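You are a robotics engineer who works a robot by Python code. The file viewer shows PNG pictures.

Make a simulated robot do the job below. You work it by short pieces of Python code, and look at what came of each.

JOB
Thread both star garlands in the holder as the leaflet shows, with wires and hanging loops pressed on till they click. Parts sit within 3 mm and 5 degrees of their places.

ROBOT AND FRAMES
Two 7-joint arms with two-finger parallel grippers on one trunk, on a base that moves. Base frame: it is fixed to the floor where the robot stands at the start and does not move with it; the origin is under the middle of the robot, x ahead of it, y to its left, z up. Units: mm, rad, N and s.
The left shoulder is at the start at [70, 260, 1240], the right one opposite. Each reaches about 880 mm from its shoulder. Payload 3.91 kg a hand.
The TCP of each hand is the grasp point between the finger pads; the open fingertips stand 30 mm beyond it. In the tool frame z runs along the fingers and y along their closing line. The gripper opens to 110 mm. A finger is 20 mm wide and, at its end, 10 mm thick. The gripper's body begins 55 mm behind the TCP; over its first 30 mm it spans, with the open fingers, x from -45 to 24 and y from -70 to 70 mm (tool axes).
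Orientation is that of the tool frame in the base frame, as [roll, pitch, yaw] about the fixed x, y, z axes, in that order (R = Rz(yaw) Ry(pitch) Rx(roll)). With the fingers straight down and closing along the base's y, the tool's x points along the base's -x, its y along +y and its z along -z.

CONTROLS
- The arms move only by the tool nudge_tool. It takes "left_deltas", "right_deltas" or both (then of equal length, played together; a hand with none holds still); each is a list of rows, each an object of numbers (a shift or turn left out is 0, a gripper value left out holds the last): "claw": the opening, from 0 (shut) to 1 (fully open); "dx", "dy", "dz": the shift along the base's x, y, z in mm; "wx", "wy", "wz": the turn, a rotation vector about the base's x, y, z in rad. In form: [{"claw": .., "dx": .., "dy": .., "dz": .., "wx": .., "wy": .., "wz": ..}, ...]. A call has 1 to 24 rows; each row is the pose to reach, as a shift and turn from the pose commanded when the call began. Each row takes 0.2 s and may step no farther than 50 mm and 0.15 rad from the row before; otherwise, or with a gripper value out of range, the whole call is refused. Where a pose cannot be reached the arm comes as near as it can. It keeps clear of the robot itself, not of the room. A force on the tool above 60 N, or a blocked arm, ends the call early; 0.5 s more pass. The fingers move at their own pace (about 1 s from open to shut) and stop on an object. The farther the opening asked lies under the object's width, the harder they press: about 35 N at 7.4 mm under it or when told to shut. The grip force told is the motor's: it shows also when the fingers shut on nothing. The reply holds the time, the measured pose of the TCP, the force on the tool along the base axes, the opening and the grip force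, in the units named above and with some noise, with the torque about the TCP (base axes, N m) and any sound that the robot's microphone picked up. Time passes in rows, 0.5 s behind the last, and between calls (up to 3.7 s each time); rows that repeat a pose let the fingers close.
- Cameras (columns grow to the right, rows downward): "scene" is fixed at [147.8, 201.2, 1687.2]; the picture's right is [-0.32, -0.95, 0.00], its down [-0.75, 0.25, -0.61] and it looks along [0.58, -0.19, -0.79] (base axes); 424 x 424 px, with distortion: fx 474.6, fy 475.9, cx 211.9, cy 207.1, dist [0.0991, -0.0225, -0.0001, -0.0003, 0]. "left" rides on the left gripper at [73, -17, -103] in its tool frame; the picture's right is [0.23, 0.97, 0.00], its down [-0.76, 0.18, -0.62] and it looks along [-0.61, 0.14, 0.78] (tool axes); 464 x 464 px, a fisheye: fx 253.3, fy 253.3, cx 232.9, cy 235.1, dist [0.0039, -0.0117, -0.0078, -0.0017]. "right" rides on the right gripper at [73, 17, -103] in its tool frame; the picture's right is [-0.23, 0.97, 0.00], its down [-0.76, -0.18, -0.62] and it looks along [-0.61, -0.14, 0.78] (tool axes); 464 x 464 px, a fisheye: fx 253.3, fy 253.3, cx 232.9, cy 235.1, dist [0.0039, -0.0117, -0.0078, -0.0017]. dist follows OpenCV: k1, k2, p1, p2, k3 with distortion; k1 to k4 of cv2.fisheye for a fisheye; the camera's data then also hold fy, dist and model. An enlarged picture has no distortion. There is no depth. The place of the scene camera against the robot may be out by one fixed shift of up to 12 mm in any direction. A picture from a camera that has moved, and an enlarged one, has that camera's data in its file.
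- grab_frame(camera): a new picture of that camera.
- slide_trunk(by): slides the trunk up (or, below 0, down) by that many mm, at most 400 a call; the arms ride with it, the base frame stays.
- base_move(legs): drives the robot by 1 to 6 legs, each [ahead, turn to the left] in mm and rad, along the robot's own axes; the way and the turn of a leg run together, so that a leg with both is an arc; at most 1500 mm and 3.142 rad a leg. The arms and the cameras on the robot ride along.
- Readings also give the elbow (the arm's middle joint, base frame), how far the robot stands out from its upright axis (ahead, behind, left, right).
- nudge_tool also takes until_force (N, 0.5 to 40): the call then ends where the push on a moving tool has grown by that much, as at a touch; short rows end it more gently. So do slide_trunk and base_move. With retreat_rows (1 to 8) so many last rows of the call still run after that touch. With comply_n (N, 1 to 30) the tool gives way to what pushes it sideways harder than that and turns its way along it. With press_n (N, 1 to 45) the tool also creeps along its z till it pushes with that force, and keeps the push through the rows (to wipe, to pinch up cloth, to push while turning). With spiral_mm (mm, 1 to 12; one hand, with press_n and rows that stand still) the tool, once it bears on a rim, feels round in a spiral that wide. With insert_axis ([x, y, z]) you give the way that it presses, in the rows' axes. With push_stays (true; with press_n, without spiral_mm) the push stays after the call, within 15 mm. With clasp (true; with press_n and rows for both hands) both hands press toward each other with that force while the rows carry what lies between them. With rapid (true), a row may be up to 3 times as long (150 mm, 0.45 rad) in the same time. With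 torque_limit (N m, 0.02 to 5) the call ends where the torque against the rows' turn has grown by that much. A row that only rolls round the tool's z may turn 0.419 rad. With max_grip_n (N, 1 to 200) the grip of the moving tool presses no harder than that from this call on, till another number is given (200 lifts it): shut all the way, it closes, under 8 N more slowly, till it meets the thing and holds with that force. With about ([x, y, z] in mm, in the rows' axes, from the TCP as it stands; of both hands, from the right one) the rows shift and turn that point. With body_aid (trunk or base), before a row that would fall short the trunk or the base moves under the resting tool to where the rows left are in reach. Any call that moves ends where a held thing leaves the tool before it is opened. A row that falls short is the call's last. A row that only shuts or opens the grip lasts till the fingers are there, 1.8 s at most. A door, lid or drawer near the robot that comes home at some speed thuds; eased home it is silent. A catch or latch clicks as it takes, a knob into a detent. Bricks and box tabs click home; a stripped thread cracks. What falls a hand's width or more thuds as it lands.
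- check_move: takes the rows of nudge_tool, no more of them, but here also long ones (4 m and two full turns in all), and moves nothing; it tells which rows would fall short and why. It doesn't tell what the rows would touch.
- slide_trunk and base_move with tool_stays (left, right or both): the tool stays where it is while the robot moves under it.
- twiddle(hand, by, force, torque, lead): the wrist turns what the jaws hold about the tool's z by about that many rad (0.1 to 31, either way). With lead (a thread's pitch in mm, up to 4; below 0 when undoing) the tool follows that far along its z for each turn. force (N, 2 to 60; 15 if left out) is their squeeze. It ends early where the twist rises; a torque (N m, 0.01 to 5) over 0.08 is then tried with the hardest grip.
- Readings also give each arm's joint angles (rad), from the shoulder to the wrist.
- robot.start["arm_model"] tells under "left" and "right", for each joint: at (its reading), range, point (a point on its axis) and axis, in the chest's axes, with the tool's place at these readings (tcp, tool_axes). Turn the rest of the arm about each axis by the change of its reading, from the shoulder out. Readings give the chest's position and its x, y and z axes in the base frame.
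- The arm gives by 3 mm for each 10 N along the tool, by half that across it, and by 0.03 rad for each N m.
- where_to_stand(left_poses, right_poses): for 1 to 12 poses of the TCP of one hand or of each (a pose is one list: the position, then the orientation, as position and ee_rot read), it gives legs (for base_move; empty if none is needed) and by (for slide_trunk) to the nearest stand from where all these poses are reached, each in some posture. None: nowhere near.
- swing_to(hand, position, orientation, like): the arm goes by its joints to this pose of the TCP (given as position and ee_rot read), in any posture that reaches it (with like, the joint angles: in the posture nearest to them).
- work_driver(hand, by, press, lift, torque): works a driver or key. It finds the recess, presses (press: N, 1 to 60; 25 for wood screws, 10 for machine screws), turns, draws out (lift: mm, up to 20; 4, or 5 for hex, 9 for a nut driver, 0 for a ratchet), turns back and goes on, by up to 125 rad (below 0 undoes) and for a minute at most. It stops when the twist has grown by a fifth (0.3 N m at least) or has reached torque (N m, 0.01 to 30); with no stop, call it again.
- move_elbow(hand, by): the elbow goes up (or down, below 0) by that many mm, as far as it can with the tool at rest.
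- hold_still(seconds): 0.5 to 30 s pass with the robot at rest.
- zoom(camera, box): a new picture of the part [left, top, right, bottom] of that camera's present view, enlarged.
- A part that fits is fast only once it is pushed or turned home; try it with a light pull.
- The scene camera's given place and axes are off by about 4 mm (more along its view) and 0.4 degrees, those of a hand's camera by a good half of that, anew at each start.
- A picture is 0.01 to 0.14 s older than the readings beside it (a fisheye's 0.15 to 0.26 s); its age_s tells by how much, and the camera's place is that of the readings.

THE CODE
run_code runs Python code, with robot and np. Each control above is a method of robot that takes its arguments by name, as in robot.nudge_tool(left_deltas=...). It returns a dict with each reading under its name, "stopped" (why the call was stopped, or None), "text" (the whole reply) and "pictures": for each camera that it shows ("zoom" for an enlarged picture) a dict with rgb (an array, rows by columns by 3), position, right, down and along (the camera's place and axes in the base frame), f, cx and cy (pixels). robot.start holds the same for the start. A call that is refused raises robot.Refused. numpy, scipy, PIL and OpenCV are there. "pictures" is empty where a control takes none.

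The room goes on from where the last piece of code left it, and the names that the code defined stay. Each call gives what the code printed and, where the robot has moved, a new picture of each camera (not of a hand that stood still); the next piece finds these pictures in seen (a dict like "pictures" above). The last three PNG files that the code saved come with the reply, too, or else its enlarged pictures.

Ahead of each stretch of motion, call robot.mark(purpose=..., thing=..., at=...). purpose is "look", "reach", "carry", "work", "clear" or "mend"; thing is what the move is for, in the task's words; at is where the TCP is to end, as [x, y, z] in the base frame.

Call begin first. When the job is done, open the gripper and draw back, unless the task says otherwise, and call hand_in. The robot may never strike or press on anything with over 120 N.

Request:
begin()

```text
The code runs in /workdir/runs/start0.
t: 0.0
left_position: [569.5, 276.5, 1130.0]
left_ee_rot: [-3.141, 0.002, -3.141]
left_wrist_force: [-0.5, 0.6, 0.5]
left_ft_torque: [-0.01, 0.01, 0.01]
left_grip_width: 109.9
left_finger_force: 0.1
left_joint angles: [2.086, 0.511, -1.974, 1.522, -1.459, 0.45, 2.515]
left_elbow: [376.2, 419.5, 1399.0]
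right_position: [361.3, -135.0, 1070.3]
right_ee_rot: [3.14, 0.0, 3.141]
right_wrist_force: [0.8, -0.2, 0.2]
right_ft_torque: [-0.02, -0.01, 0.0]
right_grip_width: 110.0
right_finger_force: 0.1
right_joint angles: [1.876, 0.368, -1.524, 2.405, -1.459, 0.307, -2.653]
right_elbow: [415.6, -365.5, 1351.0]
trunk travel left (down, up): [-750.0, 190.0]
robot x, y, heading: [-0.2, 2.4, -0.0]
stands out: [623.0, 284.0, 501.0, 436.0]
chest position: [-1.2, 0.3, 1240.5]
chest axes: [[1.0, 0.0, -0.0002], [0.0, 1.0, -0.0001], [0.0002, 0.0001, 1.0]]
at 0 s; pictures: scene, right, left
```

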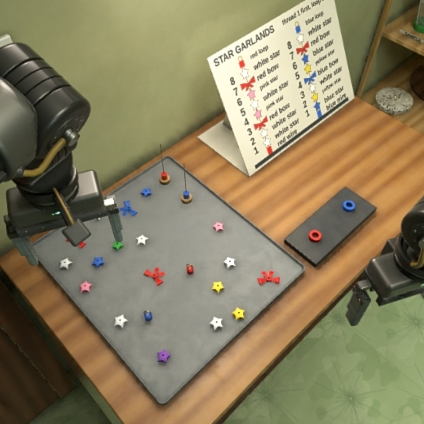

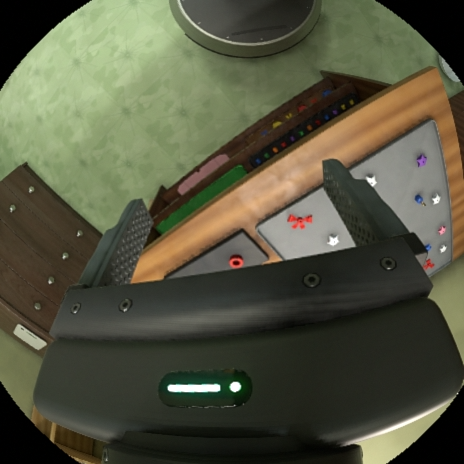

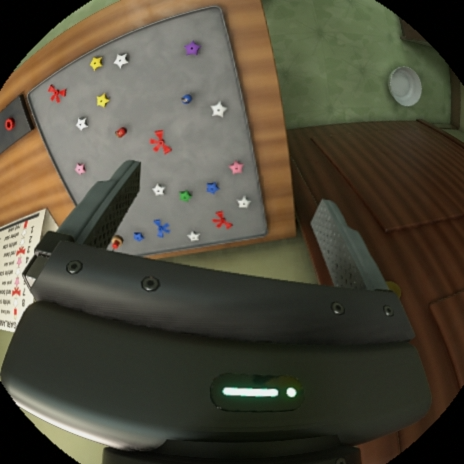

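```python
from PIL import Image
import cv2, json
print(robot.start.keys())
for k,v in robot.start['pictures'].items():
    print(k,{a:b for a,b in v.items() if a!='rgb'})
print(robot.start['arm_model'])
def save(p,name):
    Image.fromarray(p['rgb']).save(name)
def zm(cam,box,name):
    r=robot.zoom(camera=cam,box=box); p=r['pictures']['zoom']; save(p,name); return p
z1=zm('scene',[200,0,370,170],'z1.png')
z2=zm('scene',[130,130,230,230],'z2.png')
z3=zm('scene',[275,175,385,285],'z3.png')
print(z1['rgb'].shape,{a:b for a,b in z1.items() if a!='rgb'})
```

```text
dict_keys(['stopped', 'text', 't', 'left_position', 'left_ee_rot', 'left_wrist_force', 'left_ft_torque', 'left_grip_width', 'left_finger_force', 'left_joint angles', 'left_elbow', 'right_position', 'right_ee_rot', 'right_wrist_force', 'right_ft_torque', 'right_grip_width', 'right_finger_force', 'right_joint angles', 'right_elbow', 'trunk travel left (down, up)', 'robot x, y, heading', 'stands out', 'chest position', 'chest axes', 'pictures', 'arm_model'])
scene {'position': array([ 147.8,  201.2, 1687.2]), 'right': array([-0.3206, -0.9472,  0.    ]), 'down': array([-0.7521,  0.2546, -0.6079]), 'along': array([ 0.5758, -0.1949, -0.794 ]), 'f': 474.6, 'cx': 211.9, 'cy': 207.1, 'fy': 475.9, 'dist': array([ 0.0991, -0.0225, -0.0001, -0.0003,  0.    ]), 'model': 'radial', 'age_s': 0.057}
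right {'position': array([ 289.3, -119.3, 1174.8]), 'right': array([0.2264, 0.974 , 0.0013]), 'down': array([ 0.7617, -0.1778,  0.623 ]), 'along': array([ 0.6071, -0.14  , -0.7822]), 'f': 253.3, 'cx': 232.9, 'cy': 235.1, 'fy': 253.3, 'dist': array([ 0.0039, -0.0117, -0.0078, -0.0017]), 'model': 'fisheye', 'age_s': 0.243}
left {'position': array([ 496.7,  260. , 1234.3]), 'right': array([-2.292e-01,  9.733e-01,  6.000e-04]), 'down': array([0.7615, 0.179 , 0.6231]), 'along': array([ 0.6064,  0.1433, -0.7822]), 'f': 253.3, 'cx': 232.9, 'cy': 235.1, 'fy': 253.3, 'dist': array([ 0.0039, -0.0117, -0.0078, -0.0017]), 'model': 'fisheye', 'age_s': 0.207}
{'left': {'at': [2.08584, 0.51138, -1.97484, 1.52245, -1.45997, 0.44995, 2.51572], 'range': [[-1.15192, 2.96706], [-0.40143, 2.56563], [-2.56563, 2.56563], [0.03491, 2.51327], [-1.46608, 1.46608], [-2.00713, 2.00713], [-3.00197, 3.00197]], 'point': [[69.8, 187.7, 0.1], [69.8, 260.1, 0.1], [155.9, 315.6, 48.9], [375.1, 420.4, 159.0], [541.9, 256.3, 149.4], [569.2, 276.1, 79.6], [569.2, 276.1, 24.6]], 'axis': [[0.0, -1.0, -0.0001], [-0.4928, 0.0, 0.8702], [-0.7589, -0.4893, -0.4298], [0.2858, 0.3428, -0.8949], [-0.7297, -0.5275, -0.4351], [-0.5858, 0.8105, -0.0002], [-0.0002, 0.0001, 1.0]], 'slides': [False, False, False, False, False, False, False], 'tcp': [569.3, 276.1, -110.4], 'tool_axes': [[-1.0, 0.0, -0.0002], [0.0, 1.0, -0.0001], [0.0002, -0.0001, -1.0]]}, 'right': {'at': [1.8764, 0.36879, -1.52367, 2.40506, -1.45997, 0.30665, -2.65238], 'range': [[-1.15192, 2.96706], [-0.40143, 2.56563], [-2.56563, 2.56563], [0.03491, 2.51327], [-1.46608, 1.46608], [-2.00713, 2.00713], [-3.00197, 3.00197]], 'point': [[69.8, -187.9, 0.1], [69.8, -260.2, 0.1], [170.7, -301.1, 31.9], [416.6, -367.7, 111.1], [341.1, -146.6, 96.1], [361.7, -135.6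, 22.2], [361.7, -135.6, -32.8]], 'axis': [[0.0, -1.0, -0.0001], [0.301, 0.0, -0.9536], [0.8895, -0.3605, 0.2807], [-0.3168, -0.044, 0.9475], [0.8414, 0.4481, 0.3021], [-0.4702, 0.8826, 0.0005], [0.0, 0.0006, -1.0]], 'slides': [False, False, False, False, False, False, False], 'tcp': [361.7, -135.5, -167.8], 'tool_axes': [[-1.0, -0.0004, 0.0], [-0.0004, 1.0, 0.0006], [0.0, 0.0006, -1.0]]}}
(424, 424, 3) {'position': array([ 147.8,  201.2, 1687.2]), 'right': array([-0.3206, -0.9472,  0.    ]), 'down': array([-0.7521,  0.2546, -0.6079]), 'along': array([ 0.5758, -0.1949, -0.794 ]), 'f': 1196.0, 'cx': 29.8, 'cy': 513.7, 'age_s': 0.057}
at 0 s; pictures: z1.png, z2.png, z3.png
```

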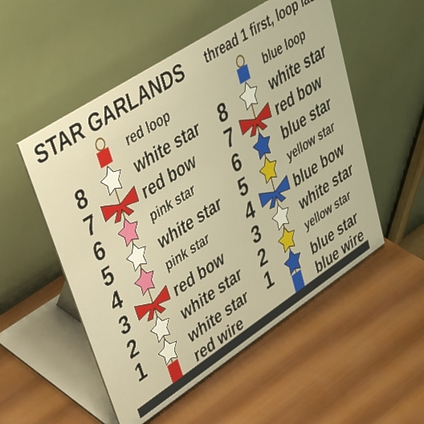

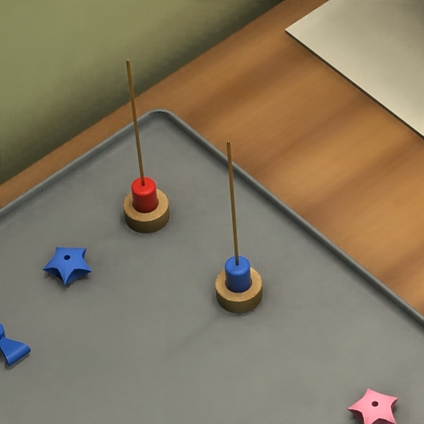

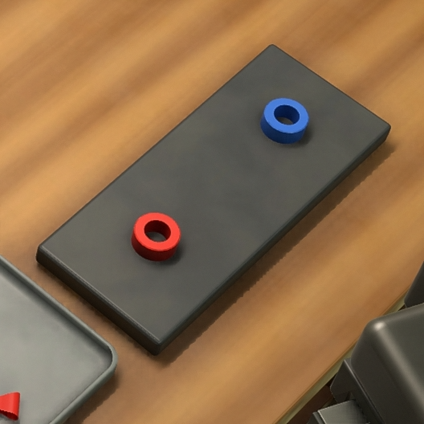

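```python
def mosaic(ps,name,cols=2):
    ims=[p['rgb'] if isinstance(p,dict) else p for p in ps]
    h=max(i.shape[0] for i in ims); w=max(i.shape[1] for i in ims)
    rows=(len(ims)+cols-1)//cols
    M=np.zeros((rows*h,cols*w,3),np.uint8)
    for n,i in enumerate(ims):
        M[(n//cols)*h:(n//cols)*h+i.shape[0],(n%cols)*w:(n%cols)*w+i.shape[1]]=i
    Image.fromarray(M).save(name)
def Z(cam,box): return robot.zoom(camera=cam,box=[float(b) for b in box])['pictures']['zoom']
mosaic([Z('scene',b) for b in ([205,35,285,115],[275,0,355,80],[225,95,305,175],[280,55,360,135])],'a.png')
mosaic([Z('scene',b) for b in ([50,220,130,300],[100,180,180,260],[135,240,215,320],[200,235,290,325])],'b.png')
mosaic([Z('scene',b) for b in ([105,295,185,375],[190,270,270,350],[170,250,210,290],[128,295,168,335])],'c.png')
```

```text
at 0 s; pictures: a.png, b.png, c.png
```

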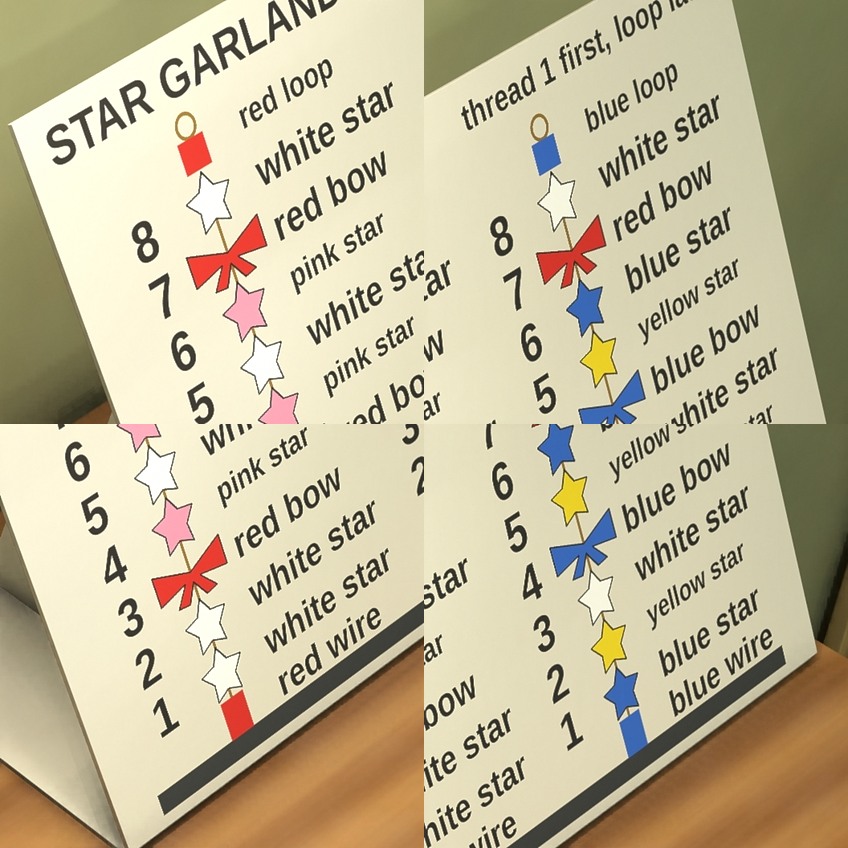

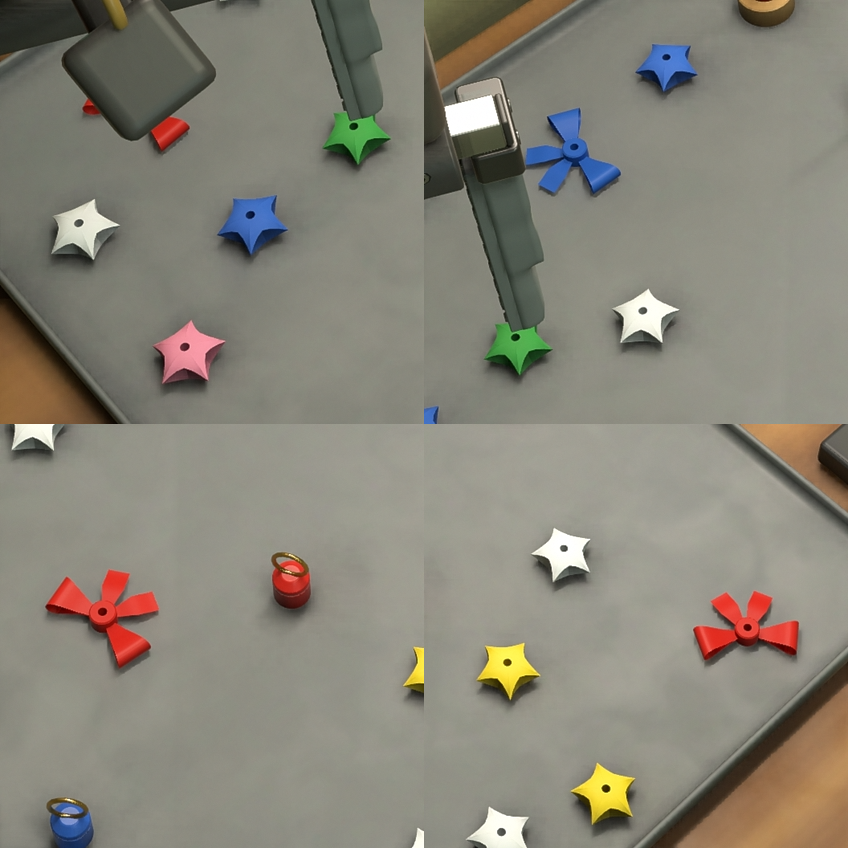

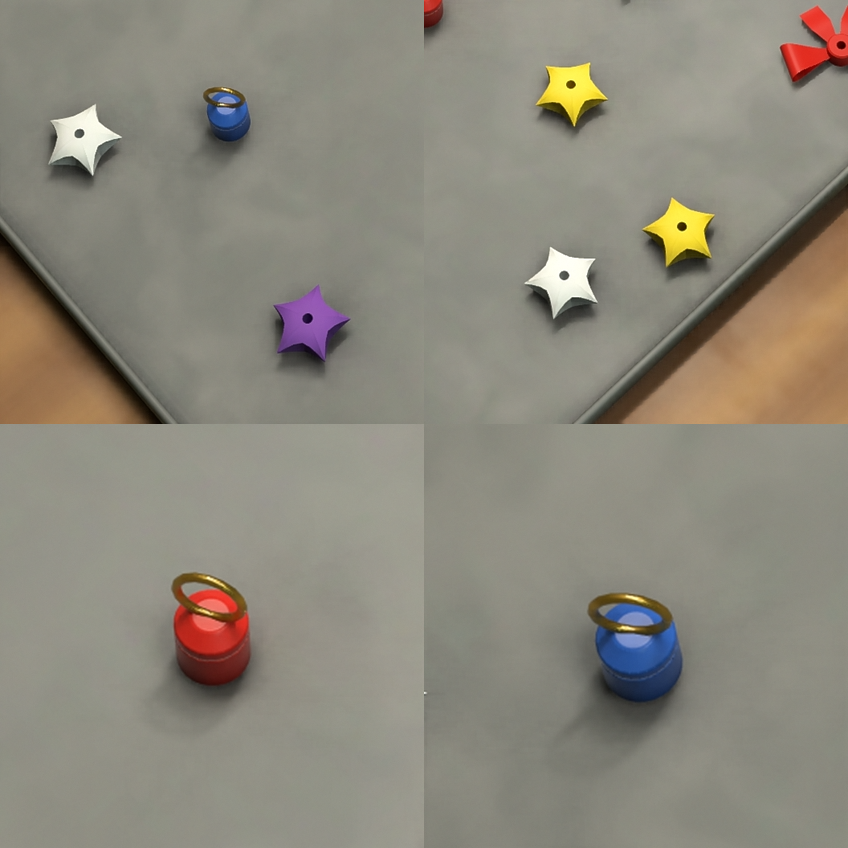

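```python
ps=[Z('left',b) for b in ([30,30,150,150],[130,20,250,140],[110,140,260,260],[0,100,140,260])]
for p in ps: print(p['rgb'].shape,{a:b for a,b in p.items() if a!='rgb'})
mosaic(ps,'a.png')
pr=[Z('right',b) for b in ([190,200,290,300],[270,150,400,280],[370,130,464,280])]
for p in pr: print(p['rgb'].shape,{a:b for a,b in p.items() if a!='rgb'})
mosaic(pr,'b.png')
```

```text
(464, 464, 3) {'position': array([ 496.7,  260. , 1234.3]), 'right': array([-2.292e-01,  9.733e-01,  6.000e-04]), 'down': array([0.7615, 0.179 , 0.6231]), 'along': array([ 0.6064,  0.1433, -0.7822]), 'f': 259.1, 'cx': 555.3, 'cy': 555.3, 'age_s': 0.207}
(464, 464, 3) {'position': array([ 496.7,  260. , 1234.3]), 'right': array([-2.292e-01,  9.733e-01,  6.000e-04]), 'down': array([0.7615, 0.179 , 0.6231]), 'along': array([ 0.6064,  0.1433, -0.7822]), 'f': 528.7, 'cx': 368.4, 'cy': 672.4, 'age_s': 0.207}
(464, 464, 3) {'position': array([ 496.7,  260. , 1234.3]), 'right': array([-2.292e-01,  9.733e-01,  6.000e-04]), 'down': array([0.7615, 0.179 , 0.6231]), 'along': array([ 0.6064,  0.1433, -0.7822]), 'f': 692.1, 'cx': 385.6, 'cy': 343.8, 'age_s': 0.207}
(464, 464, 3) {'position': array([ 496.7,  260. , 1234.3]), 'right': array([-2.292e-01,  9.733e-01,  6.000e-04]), 'down': array([0.7615, 0.179 , 0.6231]), 'along': array([ 0.6064,  0.1433, -0.7822]), 'f': 359.0, 'cx': 602.1, 'cy': 380.6, 'age_s': 0.207}
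(464, 464, 3) {'position': array([ 289.3, -119.3, 1174.8]), 'right': array([0.2264, 0.974 , 0.0013]), 'down': array([ 0.7617, -0.1778,  0.623 ]), 'along': array([ 0.6071, -0.14  , -0.7822]), 'f': 1132.7, 'cx': 197.9, 'cy': 161.3, 'age_s': 0.243}
(464, 464, 3) {'position': array([ 289.3, -119.3, 1174.8]), 'right': array([0.2264, 0.974 , 0.0013]), 'down': array([ 0.7617, -0.1778,  0.623 ]), 'along': array([ 0.6071, -0.14  , -0.7822]), 'f': 692.6, 'cx': -102.6, 'cy': 302.6, 'age_s': 0.243}
(464, 464, 3) {'position': array([ 289.3, -119.3, 1174.8]), 'right': array([0.2264, 0.974 , 0.0013]), 'down': array([ 0.7617, -0.1778,  0.623 ]), 'along': array([ 0.6071, -0.14  , -0.7822]), 'f': 493.8, 'cx': -285.3, 'cy': 334.5, 'age_s': 0.243}
at 0 s; pictures: a.png, b.png
```

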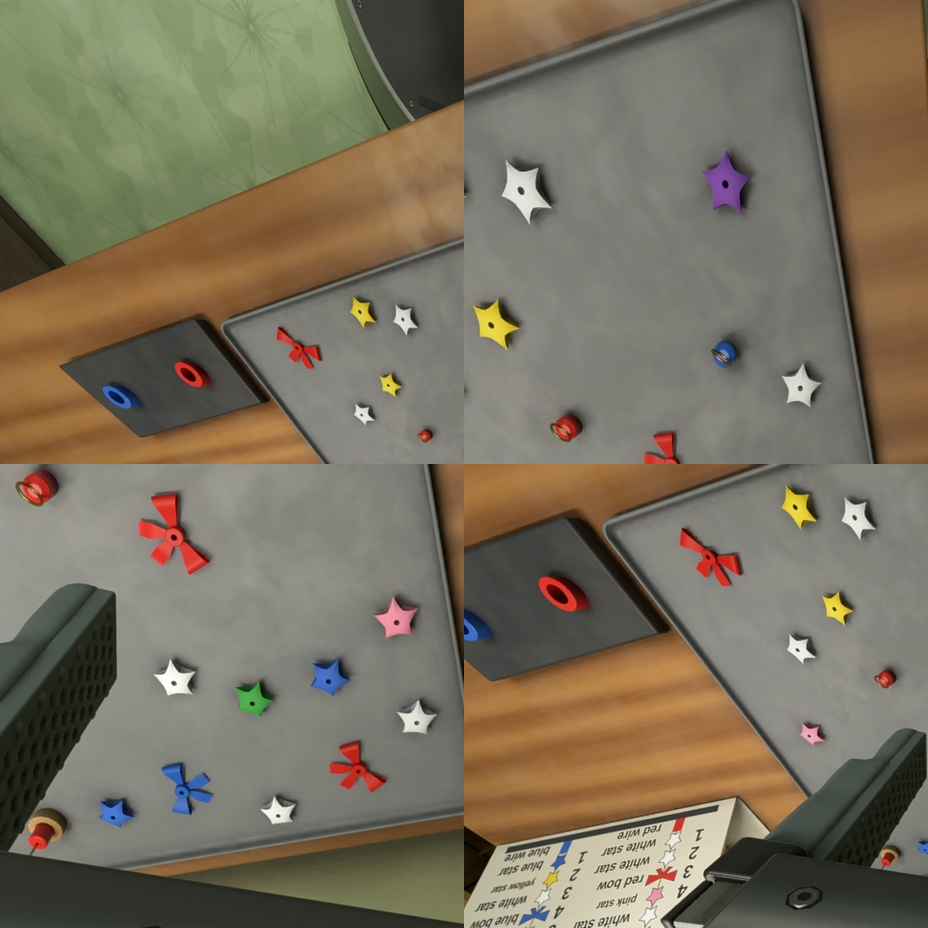

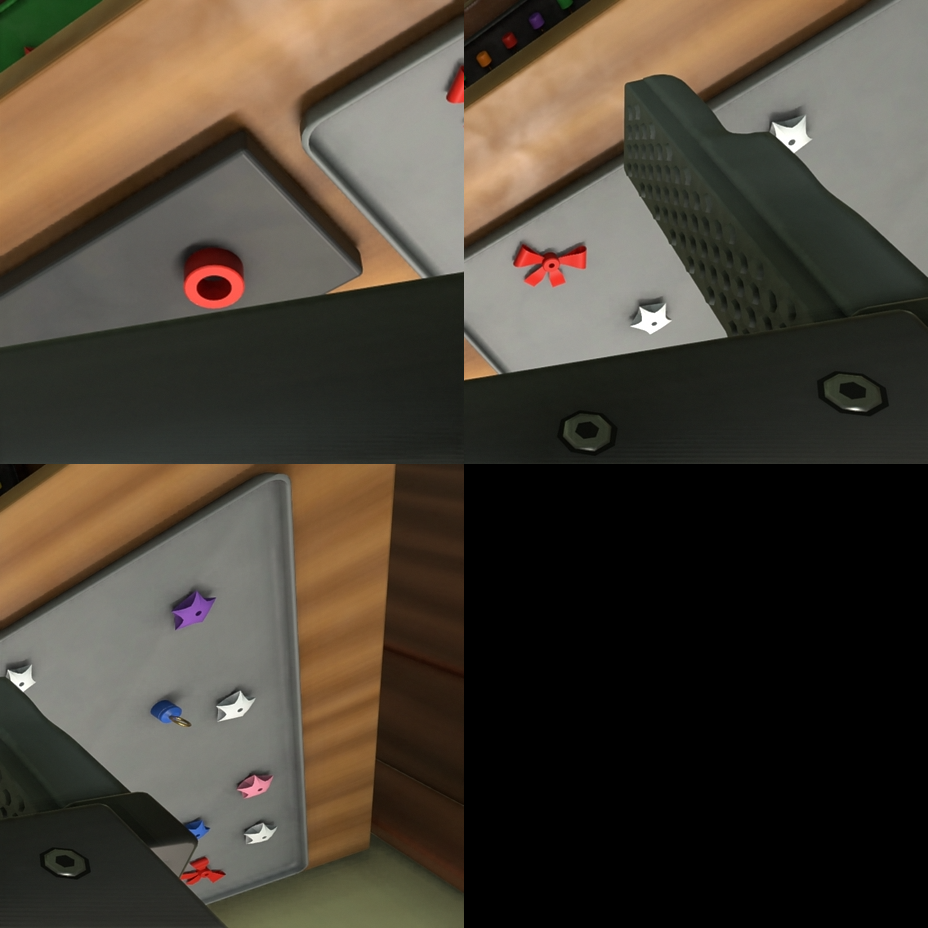

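```python
from scipy.spatial.transform import Rotation as Rot
from scipy.optimize import least_squares
from scipy import ndimage as ndi
def camR(p):
    R=np.array([p['right'],p['down'],p['along']],float).T
    u,s,vt=np.linalg.svd(R); return u@vt
def ray_c(p,uv):
    uv=np.array(uv,float)
    x=(uv[0]-p['cx'])/p['f']; y=(uv[1]-p['cy'])/p.get('fy',p['f'])
    m=p.get('model')
    if m=='fisheye':
        td=np.hypot(x,y); k=p['dist']; t=td
        for _ in range(20): t=td/(1+k[0]*t**2+k[1]*t**4+k[2]*t**6+k[3]*t**8)
        d=np.array([np.sin(t)*x/max(td,1e-9),np.sin(t)*y/max(td,1e-9),np.cos(t)])
    elif m=='radial':
        q=cv2.undistortPoints(np.array([[[x,y]]]),np.eye(3),p['dist'])[0,0]; d=np.array([q[0],q[1],1])
    else: d=np.array([x,y,1])
    return d/np.linalg.norm(d)
def ray(p,uv): return np.array(p['position'],float),camR(p)@ray_c(p,uv)
def proj_c(p,c):
    m=p.get('model')
    if m=='fisheye':
        r=np.hypot(c[0],c[1]); t=np.arctan2(r,c[2]); k=p['dist']
        td=t*(1+k[0]*t**2+k[1]*t**4+k[2]*t**6+k[3]*t**8); x,y=c[0]/r*td,c[1]/r*td
    else:
        x,y=c[0]/c[2],c[1]/c[2]
        if m=='radial':
            k=p['dist']; r2=x*x+y*y; s=1+k[0]*r2+k[1]*r2**2
            x,y=x*s+2*k[2]*x*y+k[3]*(r2+2*x*x), y*s+k[2]*(r2+2*y*y)+2*k[3]*x*y
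    return np.array([p['cx']+p['f']*x,p['cy']+p.get('fy',p['f'])*y])
def proj(p,X): return proj_c(p,camR(p).T@(np.array(X,float)-p['position']))
def tri(rays):
    A=np.zeros((3,3)); b=np.zeros(3)
    for o,d in rays:
        M=np.eye(3)-np.outer(d,d); A+=M; b+=M@o
    X=np.linalg.solve(A,b)
    return X,[float(np.linalg.norm((np.eye(3)-np.outer(d,d))@(X-o))) for o,d in rays]
def onz(r,z):
    o,d=r; return o+d*(z-o[2])/d[2]
np.set_printoptions(precision=2,suppress=True,linewidth=160)
S0=robot.start['pictures']
px={ # name: scene, left
'W1':((216.5,323.5),(122,60)),'W2':((230,262),(82,123)),'W3':((121,320.5),(219,109)),'W4':((141.5,239.5),(158,189)),'W5':((65.5,262.5),(243,202)),
'P1':((218.5,226.5),(80,168)),'P2':((85.5,286),(236,168)),'Y1':((238.5,313.5),(96,63)),'Y2':((218,286),(102,100)),
'B1':((97.5,261),(212,187)),'B2':((146,191.5),(138,236)),'G':((117.5,244),(185,196)),'V':((163,355.5),(192,48)),
'RB1':((268.5,278),(57,94)),'RB2':((154,275.5),(161,142)),'BB':((128.5,208),(162,228)),'RL':((190,269),(121,132)),'BL':((148,315),(186,99)),
'HR':((315.5,235),(10,124))}
for k,(a,b) in px.items():
    X,e=tri([ray(S0['scene'],a),ray(S0['left'],b)]); print(k,X,np.round(e,1))
print(tri([ray(S0['scene'],(315.5,235)),ray(S0['right'],(236,263))]))
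```

```text
W1 [513.13  69.77 799.06] [3.2 3.2]
W2 [638.81  -6.04 793.61] [2.2 2.2]
W3 [575.73 249.28 810.49] [6.1 6.1]
W4 [772.39 161.06 771.96] [2.1 2.1]
W5 [694.34 319.78 886.53] [4.4 4.4]
P1 [739.18 -15.06 790.35] [0.7 0.7]
P2 [669.18 300.84 820.01] [5.7 5.7]
Y1 [518.17  20.8  802.09] [2.1 2.1]
Y2 [589.55  39.3  799.01] [2.7 2.7]
B1 [725.34 267.91 807.18] [5.3 5.3]
B2 [920.01 115.2  761.15] [0.7 0.7]
G [794.61 217.24 745.99] [3.8 3.8]
V [481.79 187.66 811.86] [4.3 4.3]
RB1 [578.09 -71.15 792.37] [0.9 0.9]
RB2 [660.77 159.86 790.82] [3.6 3.6]
BB [928.39 165.94 702.96] [0.1 0.1]
RL [649.54  81.77 794.89] [2.3 2.3]
BL [569.73 194.68 808.89] [4.2 4.2]
HR [ 634.91 -205.58  812.04] [0.6 0.6]
(array([ 618.63, -190.93,  838.93]), [2.5290225284071735, 2.5290225284071286])
at 0 s; pictures: none, as the robot has not moved
```

```python
def Zat(cam,uv,half):
    W=424 if cam=='scene' else 464
    u=min(max(uv[0],half),W-half); v=min(max(uv[1],half),W-half)
    return Z(cam,[u-half,v-half,u+half,v+half])
def hole(p,uv0,rad,dbg=False):
    """dark blob enclosed near uv0: sub-pixel centre"""
    g=p['rgb'].astype(float).max(axis=2); g=ndi.gaussian_filter(g,0.7)
    r=int(rad*4)+3; u0,v0=int(round(uv0[0])),int(round(uv0[1]))
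    yy,xx=np.mgrid[:g.shape[0],:g.shape[1]]
    s=ndi.gaussian_filter(g,rad*0.6); ring=ndi.gaussian_filter(g,rad*1.6)
    sc=(s/ring)+1e3*(np.hypot(xx-uv0[0],yy-uv0[1])>rad*2.5)
    v,u=np.unravel_index(np.argmin(sc),sc.shape)
    d=np.hypot(xx-u,yy-v)
    lo=np.percentile(g[d<rad*0.7],50); hi=np.percentile(g[(d>rad*1.3)&(d<rad*1.8)],30)
    m=(g<(lo+hi)/2)&(d<rad*1.8); l,n=ndi.label(m); m=l==l[v,u]
    cs,_=cv2.findContours(m.astype(np.uint8),cv2.RETR_EXTERNAL,cv2.CHAIN_APPROX_NONE)
    mm=np.zeros(m.shape,np.uint8); cv2.fillPoly(mm,[cv2.convexHull(cs[0])],1)
    y,x=np.nonzero(mm); C=np.cov(np.array([x,y])); w=np.sqrt(np.linalg.eigvalsh(C))*4
    return np.array([x.mean(),y.mean()]),w
def crop(p,uv,h=40,scale=2,marks=()):
    M=np.array([[scale,0,h*scale-uv[0]*scale],[0,scale,h*scale-uv[1]*scale]],float)
    im=cv2.warpAffine(p['rgb'],M,(int(2*h*scale),int(2*h*scale)),flags=cv2.INTER_CUBIC)
    for m in marks:
        q=M@np.array([m[0],m[1],1]); cv2.drawMarker(im,(int(round(q[0])),int(round(q[1]))),(0,255,255),cv2.MARKER_CROSS,7,1)
    return im
def toz(pz,pfull,uv):
    return proj_c(pz,ray_c(pfull,uv))
obs0=[]; ims=[]
px['W6']=(None,(194,236)); px['RB3']=(None,(222,220))
pxr={'W1':(371,181),'W2':(333.5,241),'RB1':(300,221),'V':(422,160.5),'W3':(436.5,199.5),'P2':(442.5,230),'W5':(444,249)}
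for k,(a,b) in px.items():
    if k in('RL','BL','HR'): continue
    for cam,uv in (('scene',a),('left',b),('right',pxr.get(k))):
        if uv is None: continue
        p=Zat(cam,uv,30); q=toz(p,S0[cam],uv)
        X=onz(ray(S0[cam],uv),835); c=camR(p).T@(X-p['position']); rad=2.0*p['f']/c[2]
        h,w=hole(p,q,rad)
        obs0.append((k,cam,ray_c(p,h))); im=crop(p,h,rad*10,120/(rad*20),[h]); im=cv2.resize(im,(120,120))
        cv2.putText(im,k+cam[0],(2,12),0,0.45,(255,255,255),1); ims.append(im)
mosaic(ims,'a.png',8)
```

```text
at 0 s; pictures: a.png
```

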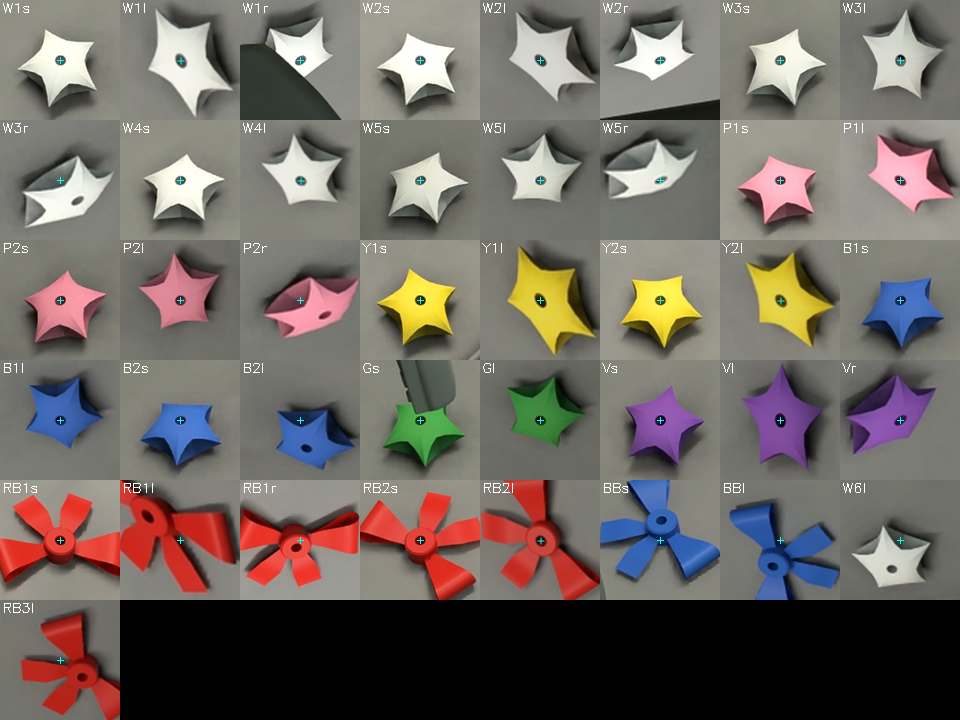

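```python
def hole2(p,uv0,rad):
    g=p['rgb'].astype(float).max(axis=2); g=ndi.gaussian_filter(g,0.7)
    yy,xx=np.mgrid[:g.shape[0],:g.shape[1]]
    s=ndi.gaussian_filter(g,max(rad*0.3,0.7))+1e3*(np.hypot(xx-uv0[0],yy-uv0[1])>rad*0.8)
    v,u=np.unravel_index(np.argmin(s),s.shape)
    d=np.hypot(xx-uv0[0],yy-uv0[1])
    lo=np.percentile(g[d<rad*0.7],50); hi=np.percentile(g[(d>rad*1.3)&(d<rad*1.8)],30)
    m=(g<(lo+hi)/2)&(d<rad*1.8); l,n=ndi.label(m); m=l==l[v,u]
    cs,_=cv2.findContours(m.astype(np.uint8),cv2.RETR_EXTERNAL,cv2.CHAIN_APPROX_NONE)
    mm=np.zeros(m.shape,np.uint8); cv2.fillPoly(mm,[cv2.convexHull(cs[0])],1)
    y,x=np.nonzero(mm); C=np.cov(np.array([x,y])); w=np.sqrt(np.linalg.eigvalsh(C))*4
    return np.array([x.mean(),y.mean()]),w
fix={('W3','right'):(17,20),('P2','right'):(24,14),('B2','left'):(6,27),('RB1','left'):(-29,-24),('RB1','right'):(-4,8),('BB','scene'):(0,-19),('BB','left'):(-5,25),('W6','left'):(-9,29),('RB3','left'):(22,17)}
ims=[];obs1=[]
for k,cam,rc in obs0:
    uv=proj_c(S0[cam],rc)
    p=Zat(cam,uv,30); q=proj_c(p,rc)
    X=onz(ray(S0[cam],uv),835); c=camR(p).T@(X-p['position']); rad=2.0*p['f']/c[2]
    q=q+np.array(fix.get((k,cam),(0,0)))*rad/6
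    h,w=hole2(p,q,rad)
    obs1.append((k,cam,ray_c(p,h))); im=crop(p,h,rad*10,120/(rad*20),[h]); im=cv2.resize(im,(120,120))
    cv2.putText(im,k+cam[0],(2,12),0,0.45,(255,255,255),1); ims.append(im)
    if cam=='scene': print(k,w*c[2]/p['f'])
mosaic(ims,'a.png',8)
names=sorted({o[0] for o in obs1}); cams=['scene','left','right']
def unpack(x):
    P={k:np.array([x[2*i],x[2*i+1],x[2*len(names)+(1 if 'B' in k[1:] else 0)]]) for i,k in enumerate(names)}
    C={c:x[2*len(names)+2+6*i:2*len(names)+8+6*i] for i,c in enumerate(cams)}
    return P,C
def res(x):
    P,C=unpack(x); r=[]
    for k,cam,rc in obs1:
        p=S0[cam]; R=Rot.from_rotvec(C[cam][3:]/1000).as_matrix()@camR(p); o=p['position']+C[cam][:3]
        c=R.T@(P[k]-o); n=np.linalg.norm(c); r+=list((c/n-rc)*n/0.3)
    for cam in cams:
        r+=list(C[cam][:3]/(7 if cam=='scene' else 2))+list(C[cam][3:]/(5 if cam=='scene' else 3))
    return np.array(r)
x0=[]
for k in names:
    o=[o for o in obs1 if o[0]==k][0]; x0+=list(onz((S0[o[1]]['position'],camR(S0[o[1]])@o[2]),835)[:2])
x0=np.array(x0+[835,835]+[0]*18,float)
s=least_squares(res,x0,loss='soft_l1'); P0,C0=unpack(s.x)
for k in names: print(k,P0[k])
print(C0); rr=res(s.x)[:-18].reshape(-1,3)*0.3
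print([(o[0],o[1],round(float(np.linalg.norm(e)),2)) for o,e in zip(obs1,rr)])
```

```text
W1 [3.52 3.57]
W2 [3.19 3.52]
W3 [3.26 3.68]
W4 [2.91 3.52]
W5 [2.93 3.82]
P1 [2.92 3.61]
P2 [3.05 3.73]
Y1 [3.12 3.63]
Y2 [3.23 3.55]
B1 [2.92 3.62]
B2 [2.9  3.43]
G [2.97 3.55]
V [3.45 3.59]
RB1 [3.18 3.46]
RB2 [3.17 3.59]
BB [2.89 3.61]
B1 [722.07 272.77 817.8 ]
B2 [875.82 130.86 817.8 ]
BB [842.47 180.62 813.84]
G [750.39 224.95 817.8 ]
P1 [726.16  -0.48 817.8 ]
P2 [671.48 307.37 817.8 ]
RB1 [569.18 -57.49 813.84]
RB2 [651.2  167.56 813.84]
RB3 [792.75 307.69 813.84]
V [481.29 192.78 817.8 ]
W1 [510.9   77.68 817.8 ]
W2 [630.96   6.97 817.8 ]
W3 [575.21 254.86 817.8 ]
W4 [746.5  172.11 817.8 ]
W5 [740.08 338.46 817.8 ]
W6 [845.14 255.22 817.8 ]
Y1 [515.35  29.68 817.8 ]
Y2 [584.5   49.84 817.8 ]
{'scene': array([-0.13,  5.34,  7.66,  2.82,  3.43,  4.55]), 'left': array([-0.17, -0.61, -2.18,  1.03, -1.18, -3.81]), 'right': array([ 0.18,  0.24,  1.24,  1.16, -1.22,  1.55])}
[('W1', 'scene', 0.01), ('W1', 'left', 0.04), ('W1', 'right', 0.05), ('W2', 'scene', 0.04), ('W2', 'left', 0.02), ('W2', 'right', 0.02), ('W3', 'scene', 0.05), ('W3', 'left', 0.1), ('W3', 'right', 0.1), ('W4', 'scene', 0.03), ('W4', 'left', 0.03), ('W5', 'scene', 0.01), ('W5', 'left', 0.01), ('W5', 'right', 0.03), ('P1', 'scene', 0.15), ('P1', 'left', 0.14), ('P2', 'scene', 0.02), ('P2', 'left', 0.05), ('P2', 'right', 0.07), ('Y1', 'scene', 0.05), ('Y1', 'left', 0.04), ('Y2', 'scene', 0.06), ('Y2', 'left', 0.06), ('B1', 'scene', 0.01), ('B1', 'left', 0.01), ('B2', 'scene', 0.06), ('B2', 'left', 0.06), ('G', 'scene', 0.05), ('G', 'left', 0.05), ('V', 'scene', 0.05), ('V', 'left', 0.05), ('V', 'right', 0.05), ('RB1', 'scene', 0.03), ('RB1', 'left', 0.05), ('RB1', 'right', 0.04), ('RB2', 'scene', 0.04), ('RB2',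 'left', 0.04), ('BB', 'scene', 0.07), ('BB', 'left', 0.07), ('W6', 'left', 0.0), ('RB3', 'left', 0.0)]
at 0 s; pictures: a.png
```

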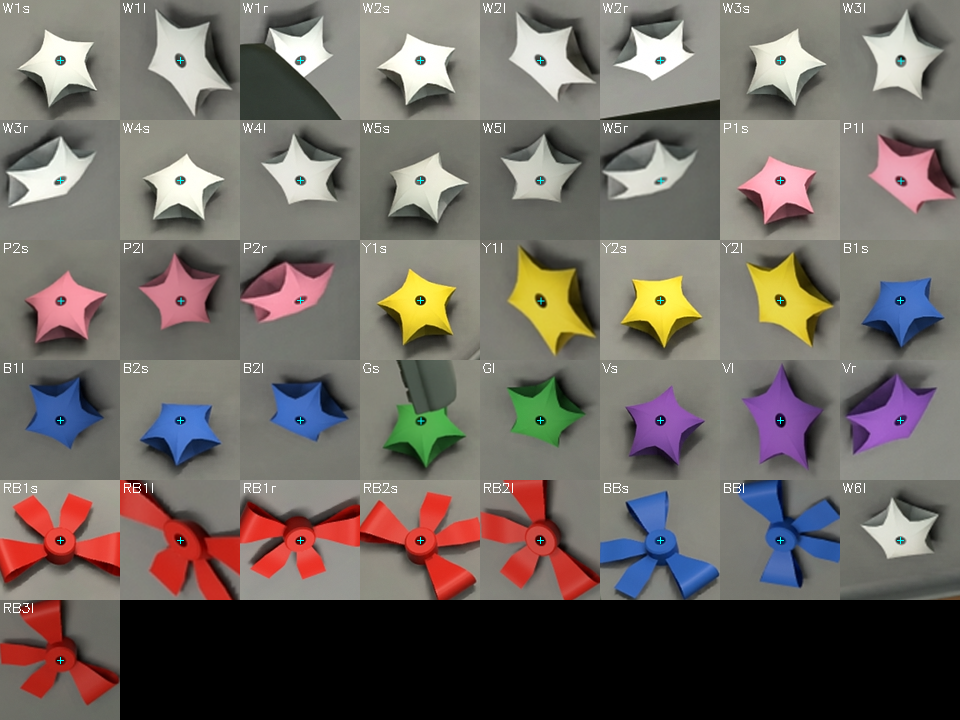

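```python
def corr(p,c):
    q=dict(p); R=Rot.from_rotvec(c[3:]/1000).as_matrix()@camR(p)
    q['position']=np.array(p['position'])+c[:3]; q['right'],q['down'],q['along']=R.T; return q
def grid(p,step=50,scale=2):
    im=cv2.resize(p['rgb'] if isinstance(p,dict) else p,None,fx=scale,fy=scale,interpolation=cv2.INTER_CUBIC)
    n=im.shape[0]//scale
    for t in range(0,n,step):
        s=int(t*scale+(scale-1)/2)
        cv2.line(im,(s,0),(s,8),(255,255,0),1); cv2.putText(im,str(t),(s+2,20),0,0.4,(255,255,0),1)
        cv2.line(im,(0,s),(8,s),(255,255,0),1); cv2.putText(im,str(t),(10,s+4),0,0.4,(255,255,0),1)
    return im
pw=Z('scene',[140,138,210,208]); ph=Z('scene',[297,185,367,255]); plw=Z('left',[95,215,145,265])
Image.fromarray(grid(pw)).save('a.png');Image.fromarray(grid(ph)).save('b.png');Image.fromarray(grid(plw)).save('c.png')
```

```text
at 0 s; pictures: a.png, b.png, c.png
```

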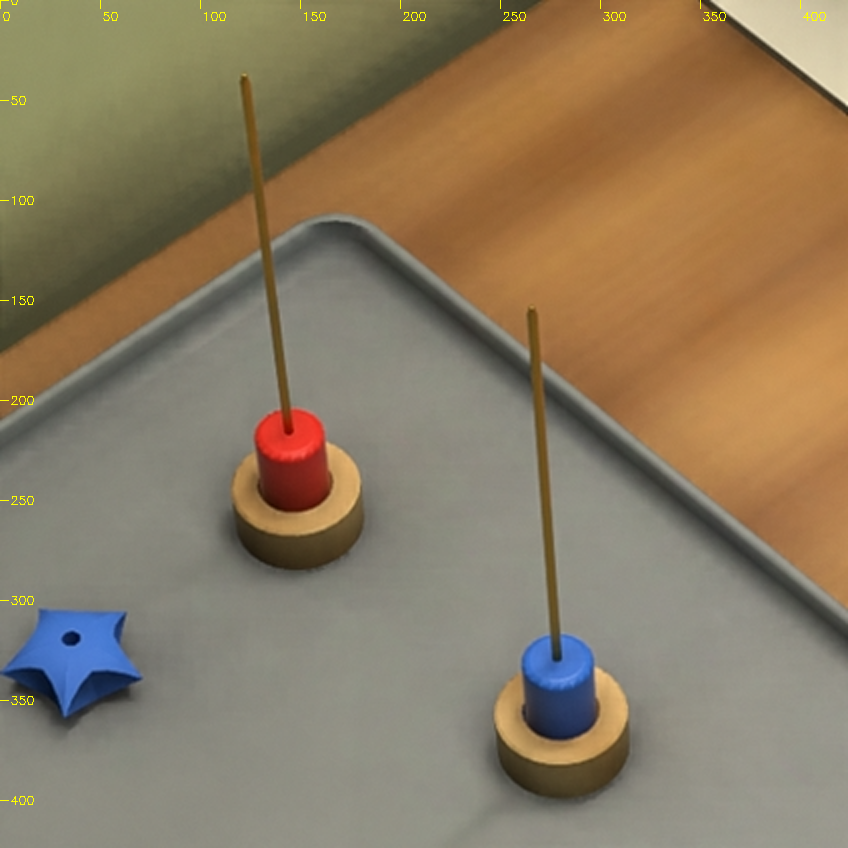

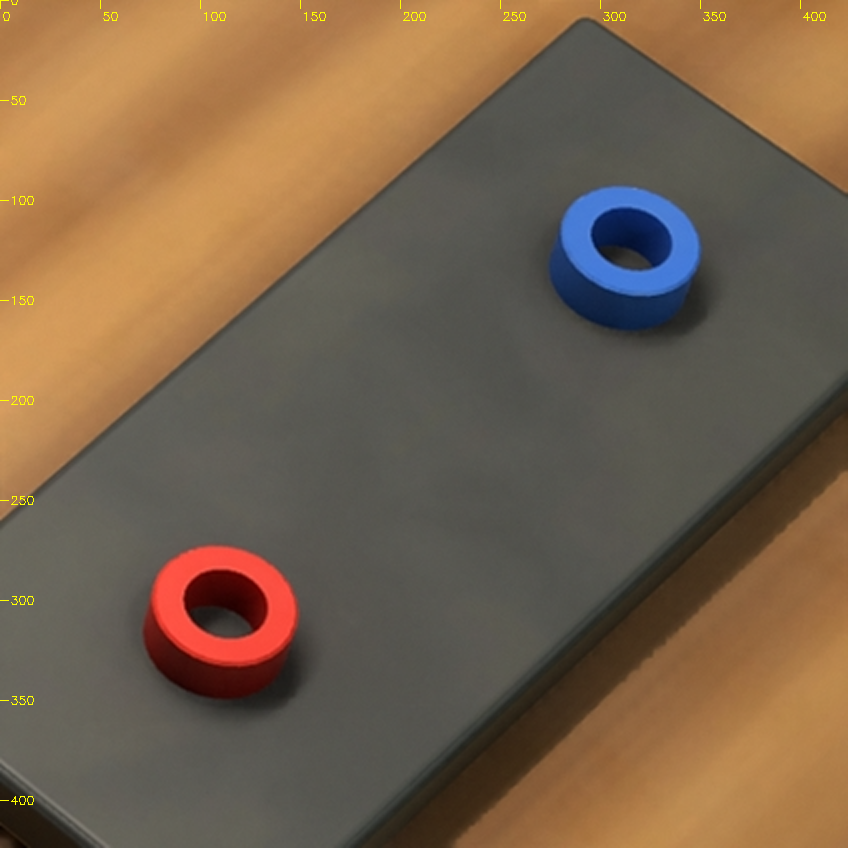

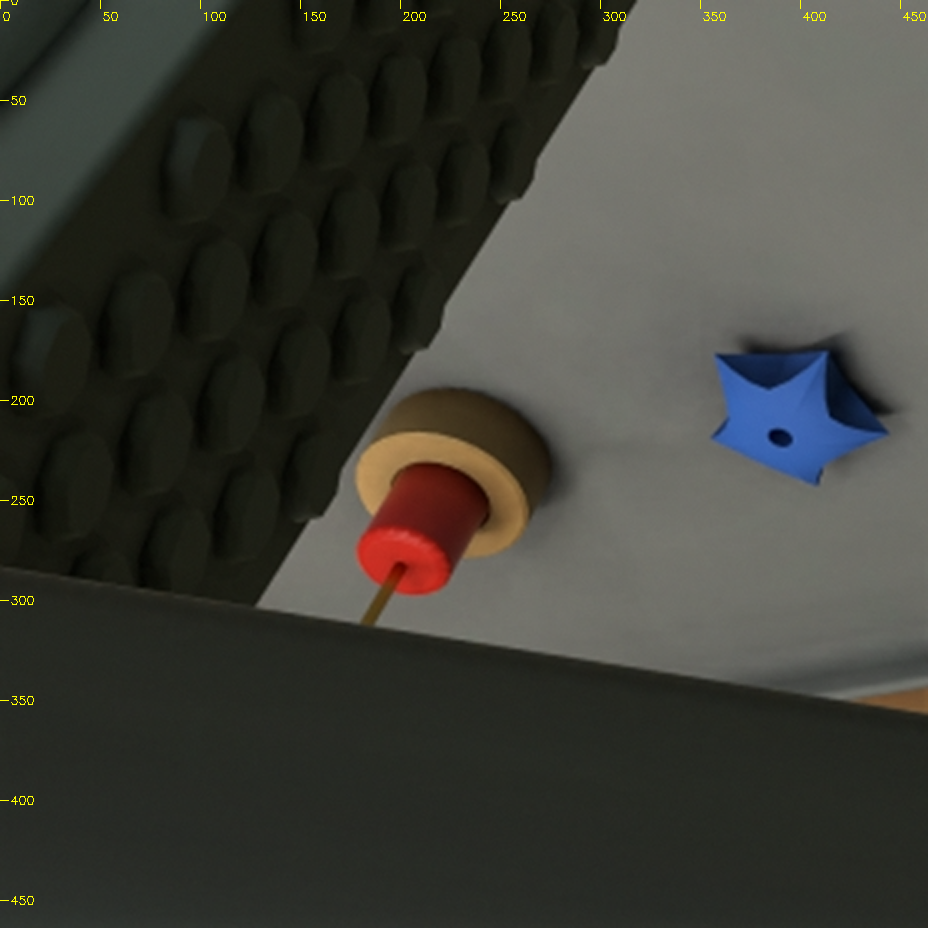

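```python
cs=lambda p:corr(p,C0['scene']); cl=lambda p:corr(p,C0['left']); cr=lambda p:corr(p,C0['right'])
def onvert(r,xy):
    o,d=r; t=np.dot(np.array(xy)-o[:2],d[:2])/np.dot(d[:2],d[:2]); X=o+t*d; return X[2],np.linalg.norm(X[:2]-xy)
X,e=tri([ray(cs(pw),(144.3,215.7)),ray(cl(plw),(200.5,282.5))]); print('red plug top',X,e)
for z in (830,833,836,839): print(z,onz(ray(cs(pw),(144.3,215.7)),z),onz(ray(cl(plw),(200.5,282.5)),z))
print('tip',onvert(ray(cs(pw),(122,38)),X[:2]),'ring top',onvert(ray(cs(pw),(148.3,243.5)),X[:2]))
d=np.linalg.norm(X-cs(pw)['position']); sc=(camR(cs(pw)).T@(X-cs(pw)['position']))[2]/pw['f']; print('mm/px',sc,'plug d',35.5*sc,'ring d',65*sc,'wire',4.7*sc)
prh=Z('right',[216,243,256,283])
m=prh['rgb'].astype(int)
Image.fromarray(grid(prh)).save('a.png')
pl1=Z('right',[405,185,445,225]); Image.fromarray(grid(pl1)).save('b.png')
pl2=Z('right',[280,200,350,270]); Image.fromarray(grid(pl2)).save('c.png')
```

```text
red plug top [901.04  78.57 832.94] [0.12008340707317501, 0.12008340707326472]
830 [903.46  78.11 830.  ] [904.18  77.25 830.  ]
833 [900.84  78.55 833.  ] [901.14  78.61 833.  ]
836 [898.22  79.   836.  ] [898.1   79.97 836.  ]
839 [895.6   79.45 839.  ] [895.06  81.33 839.  ]
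tip (np.float64(932.2026908540541), np.float64(0.028055949031955168)) ring top (np.float64(815.8301578696311), np.float64(0.27166014518654136))
mm/px 0.39694116503358656 plug d 14.091411358692323 ring d 25.801175727183125 wire 1.865623475657857
at 0 s; pictures: a.png, b.png, c.png
```

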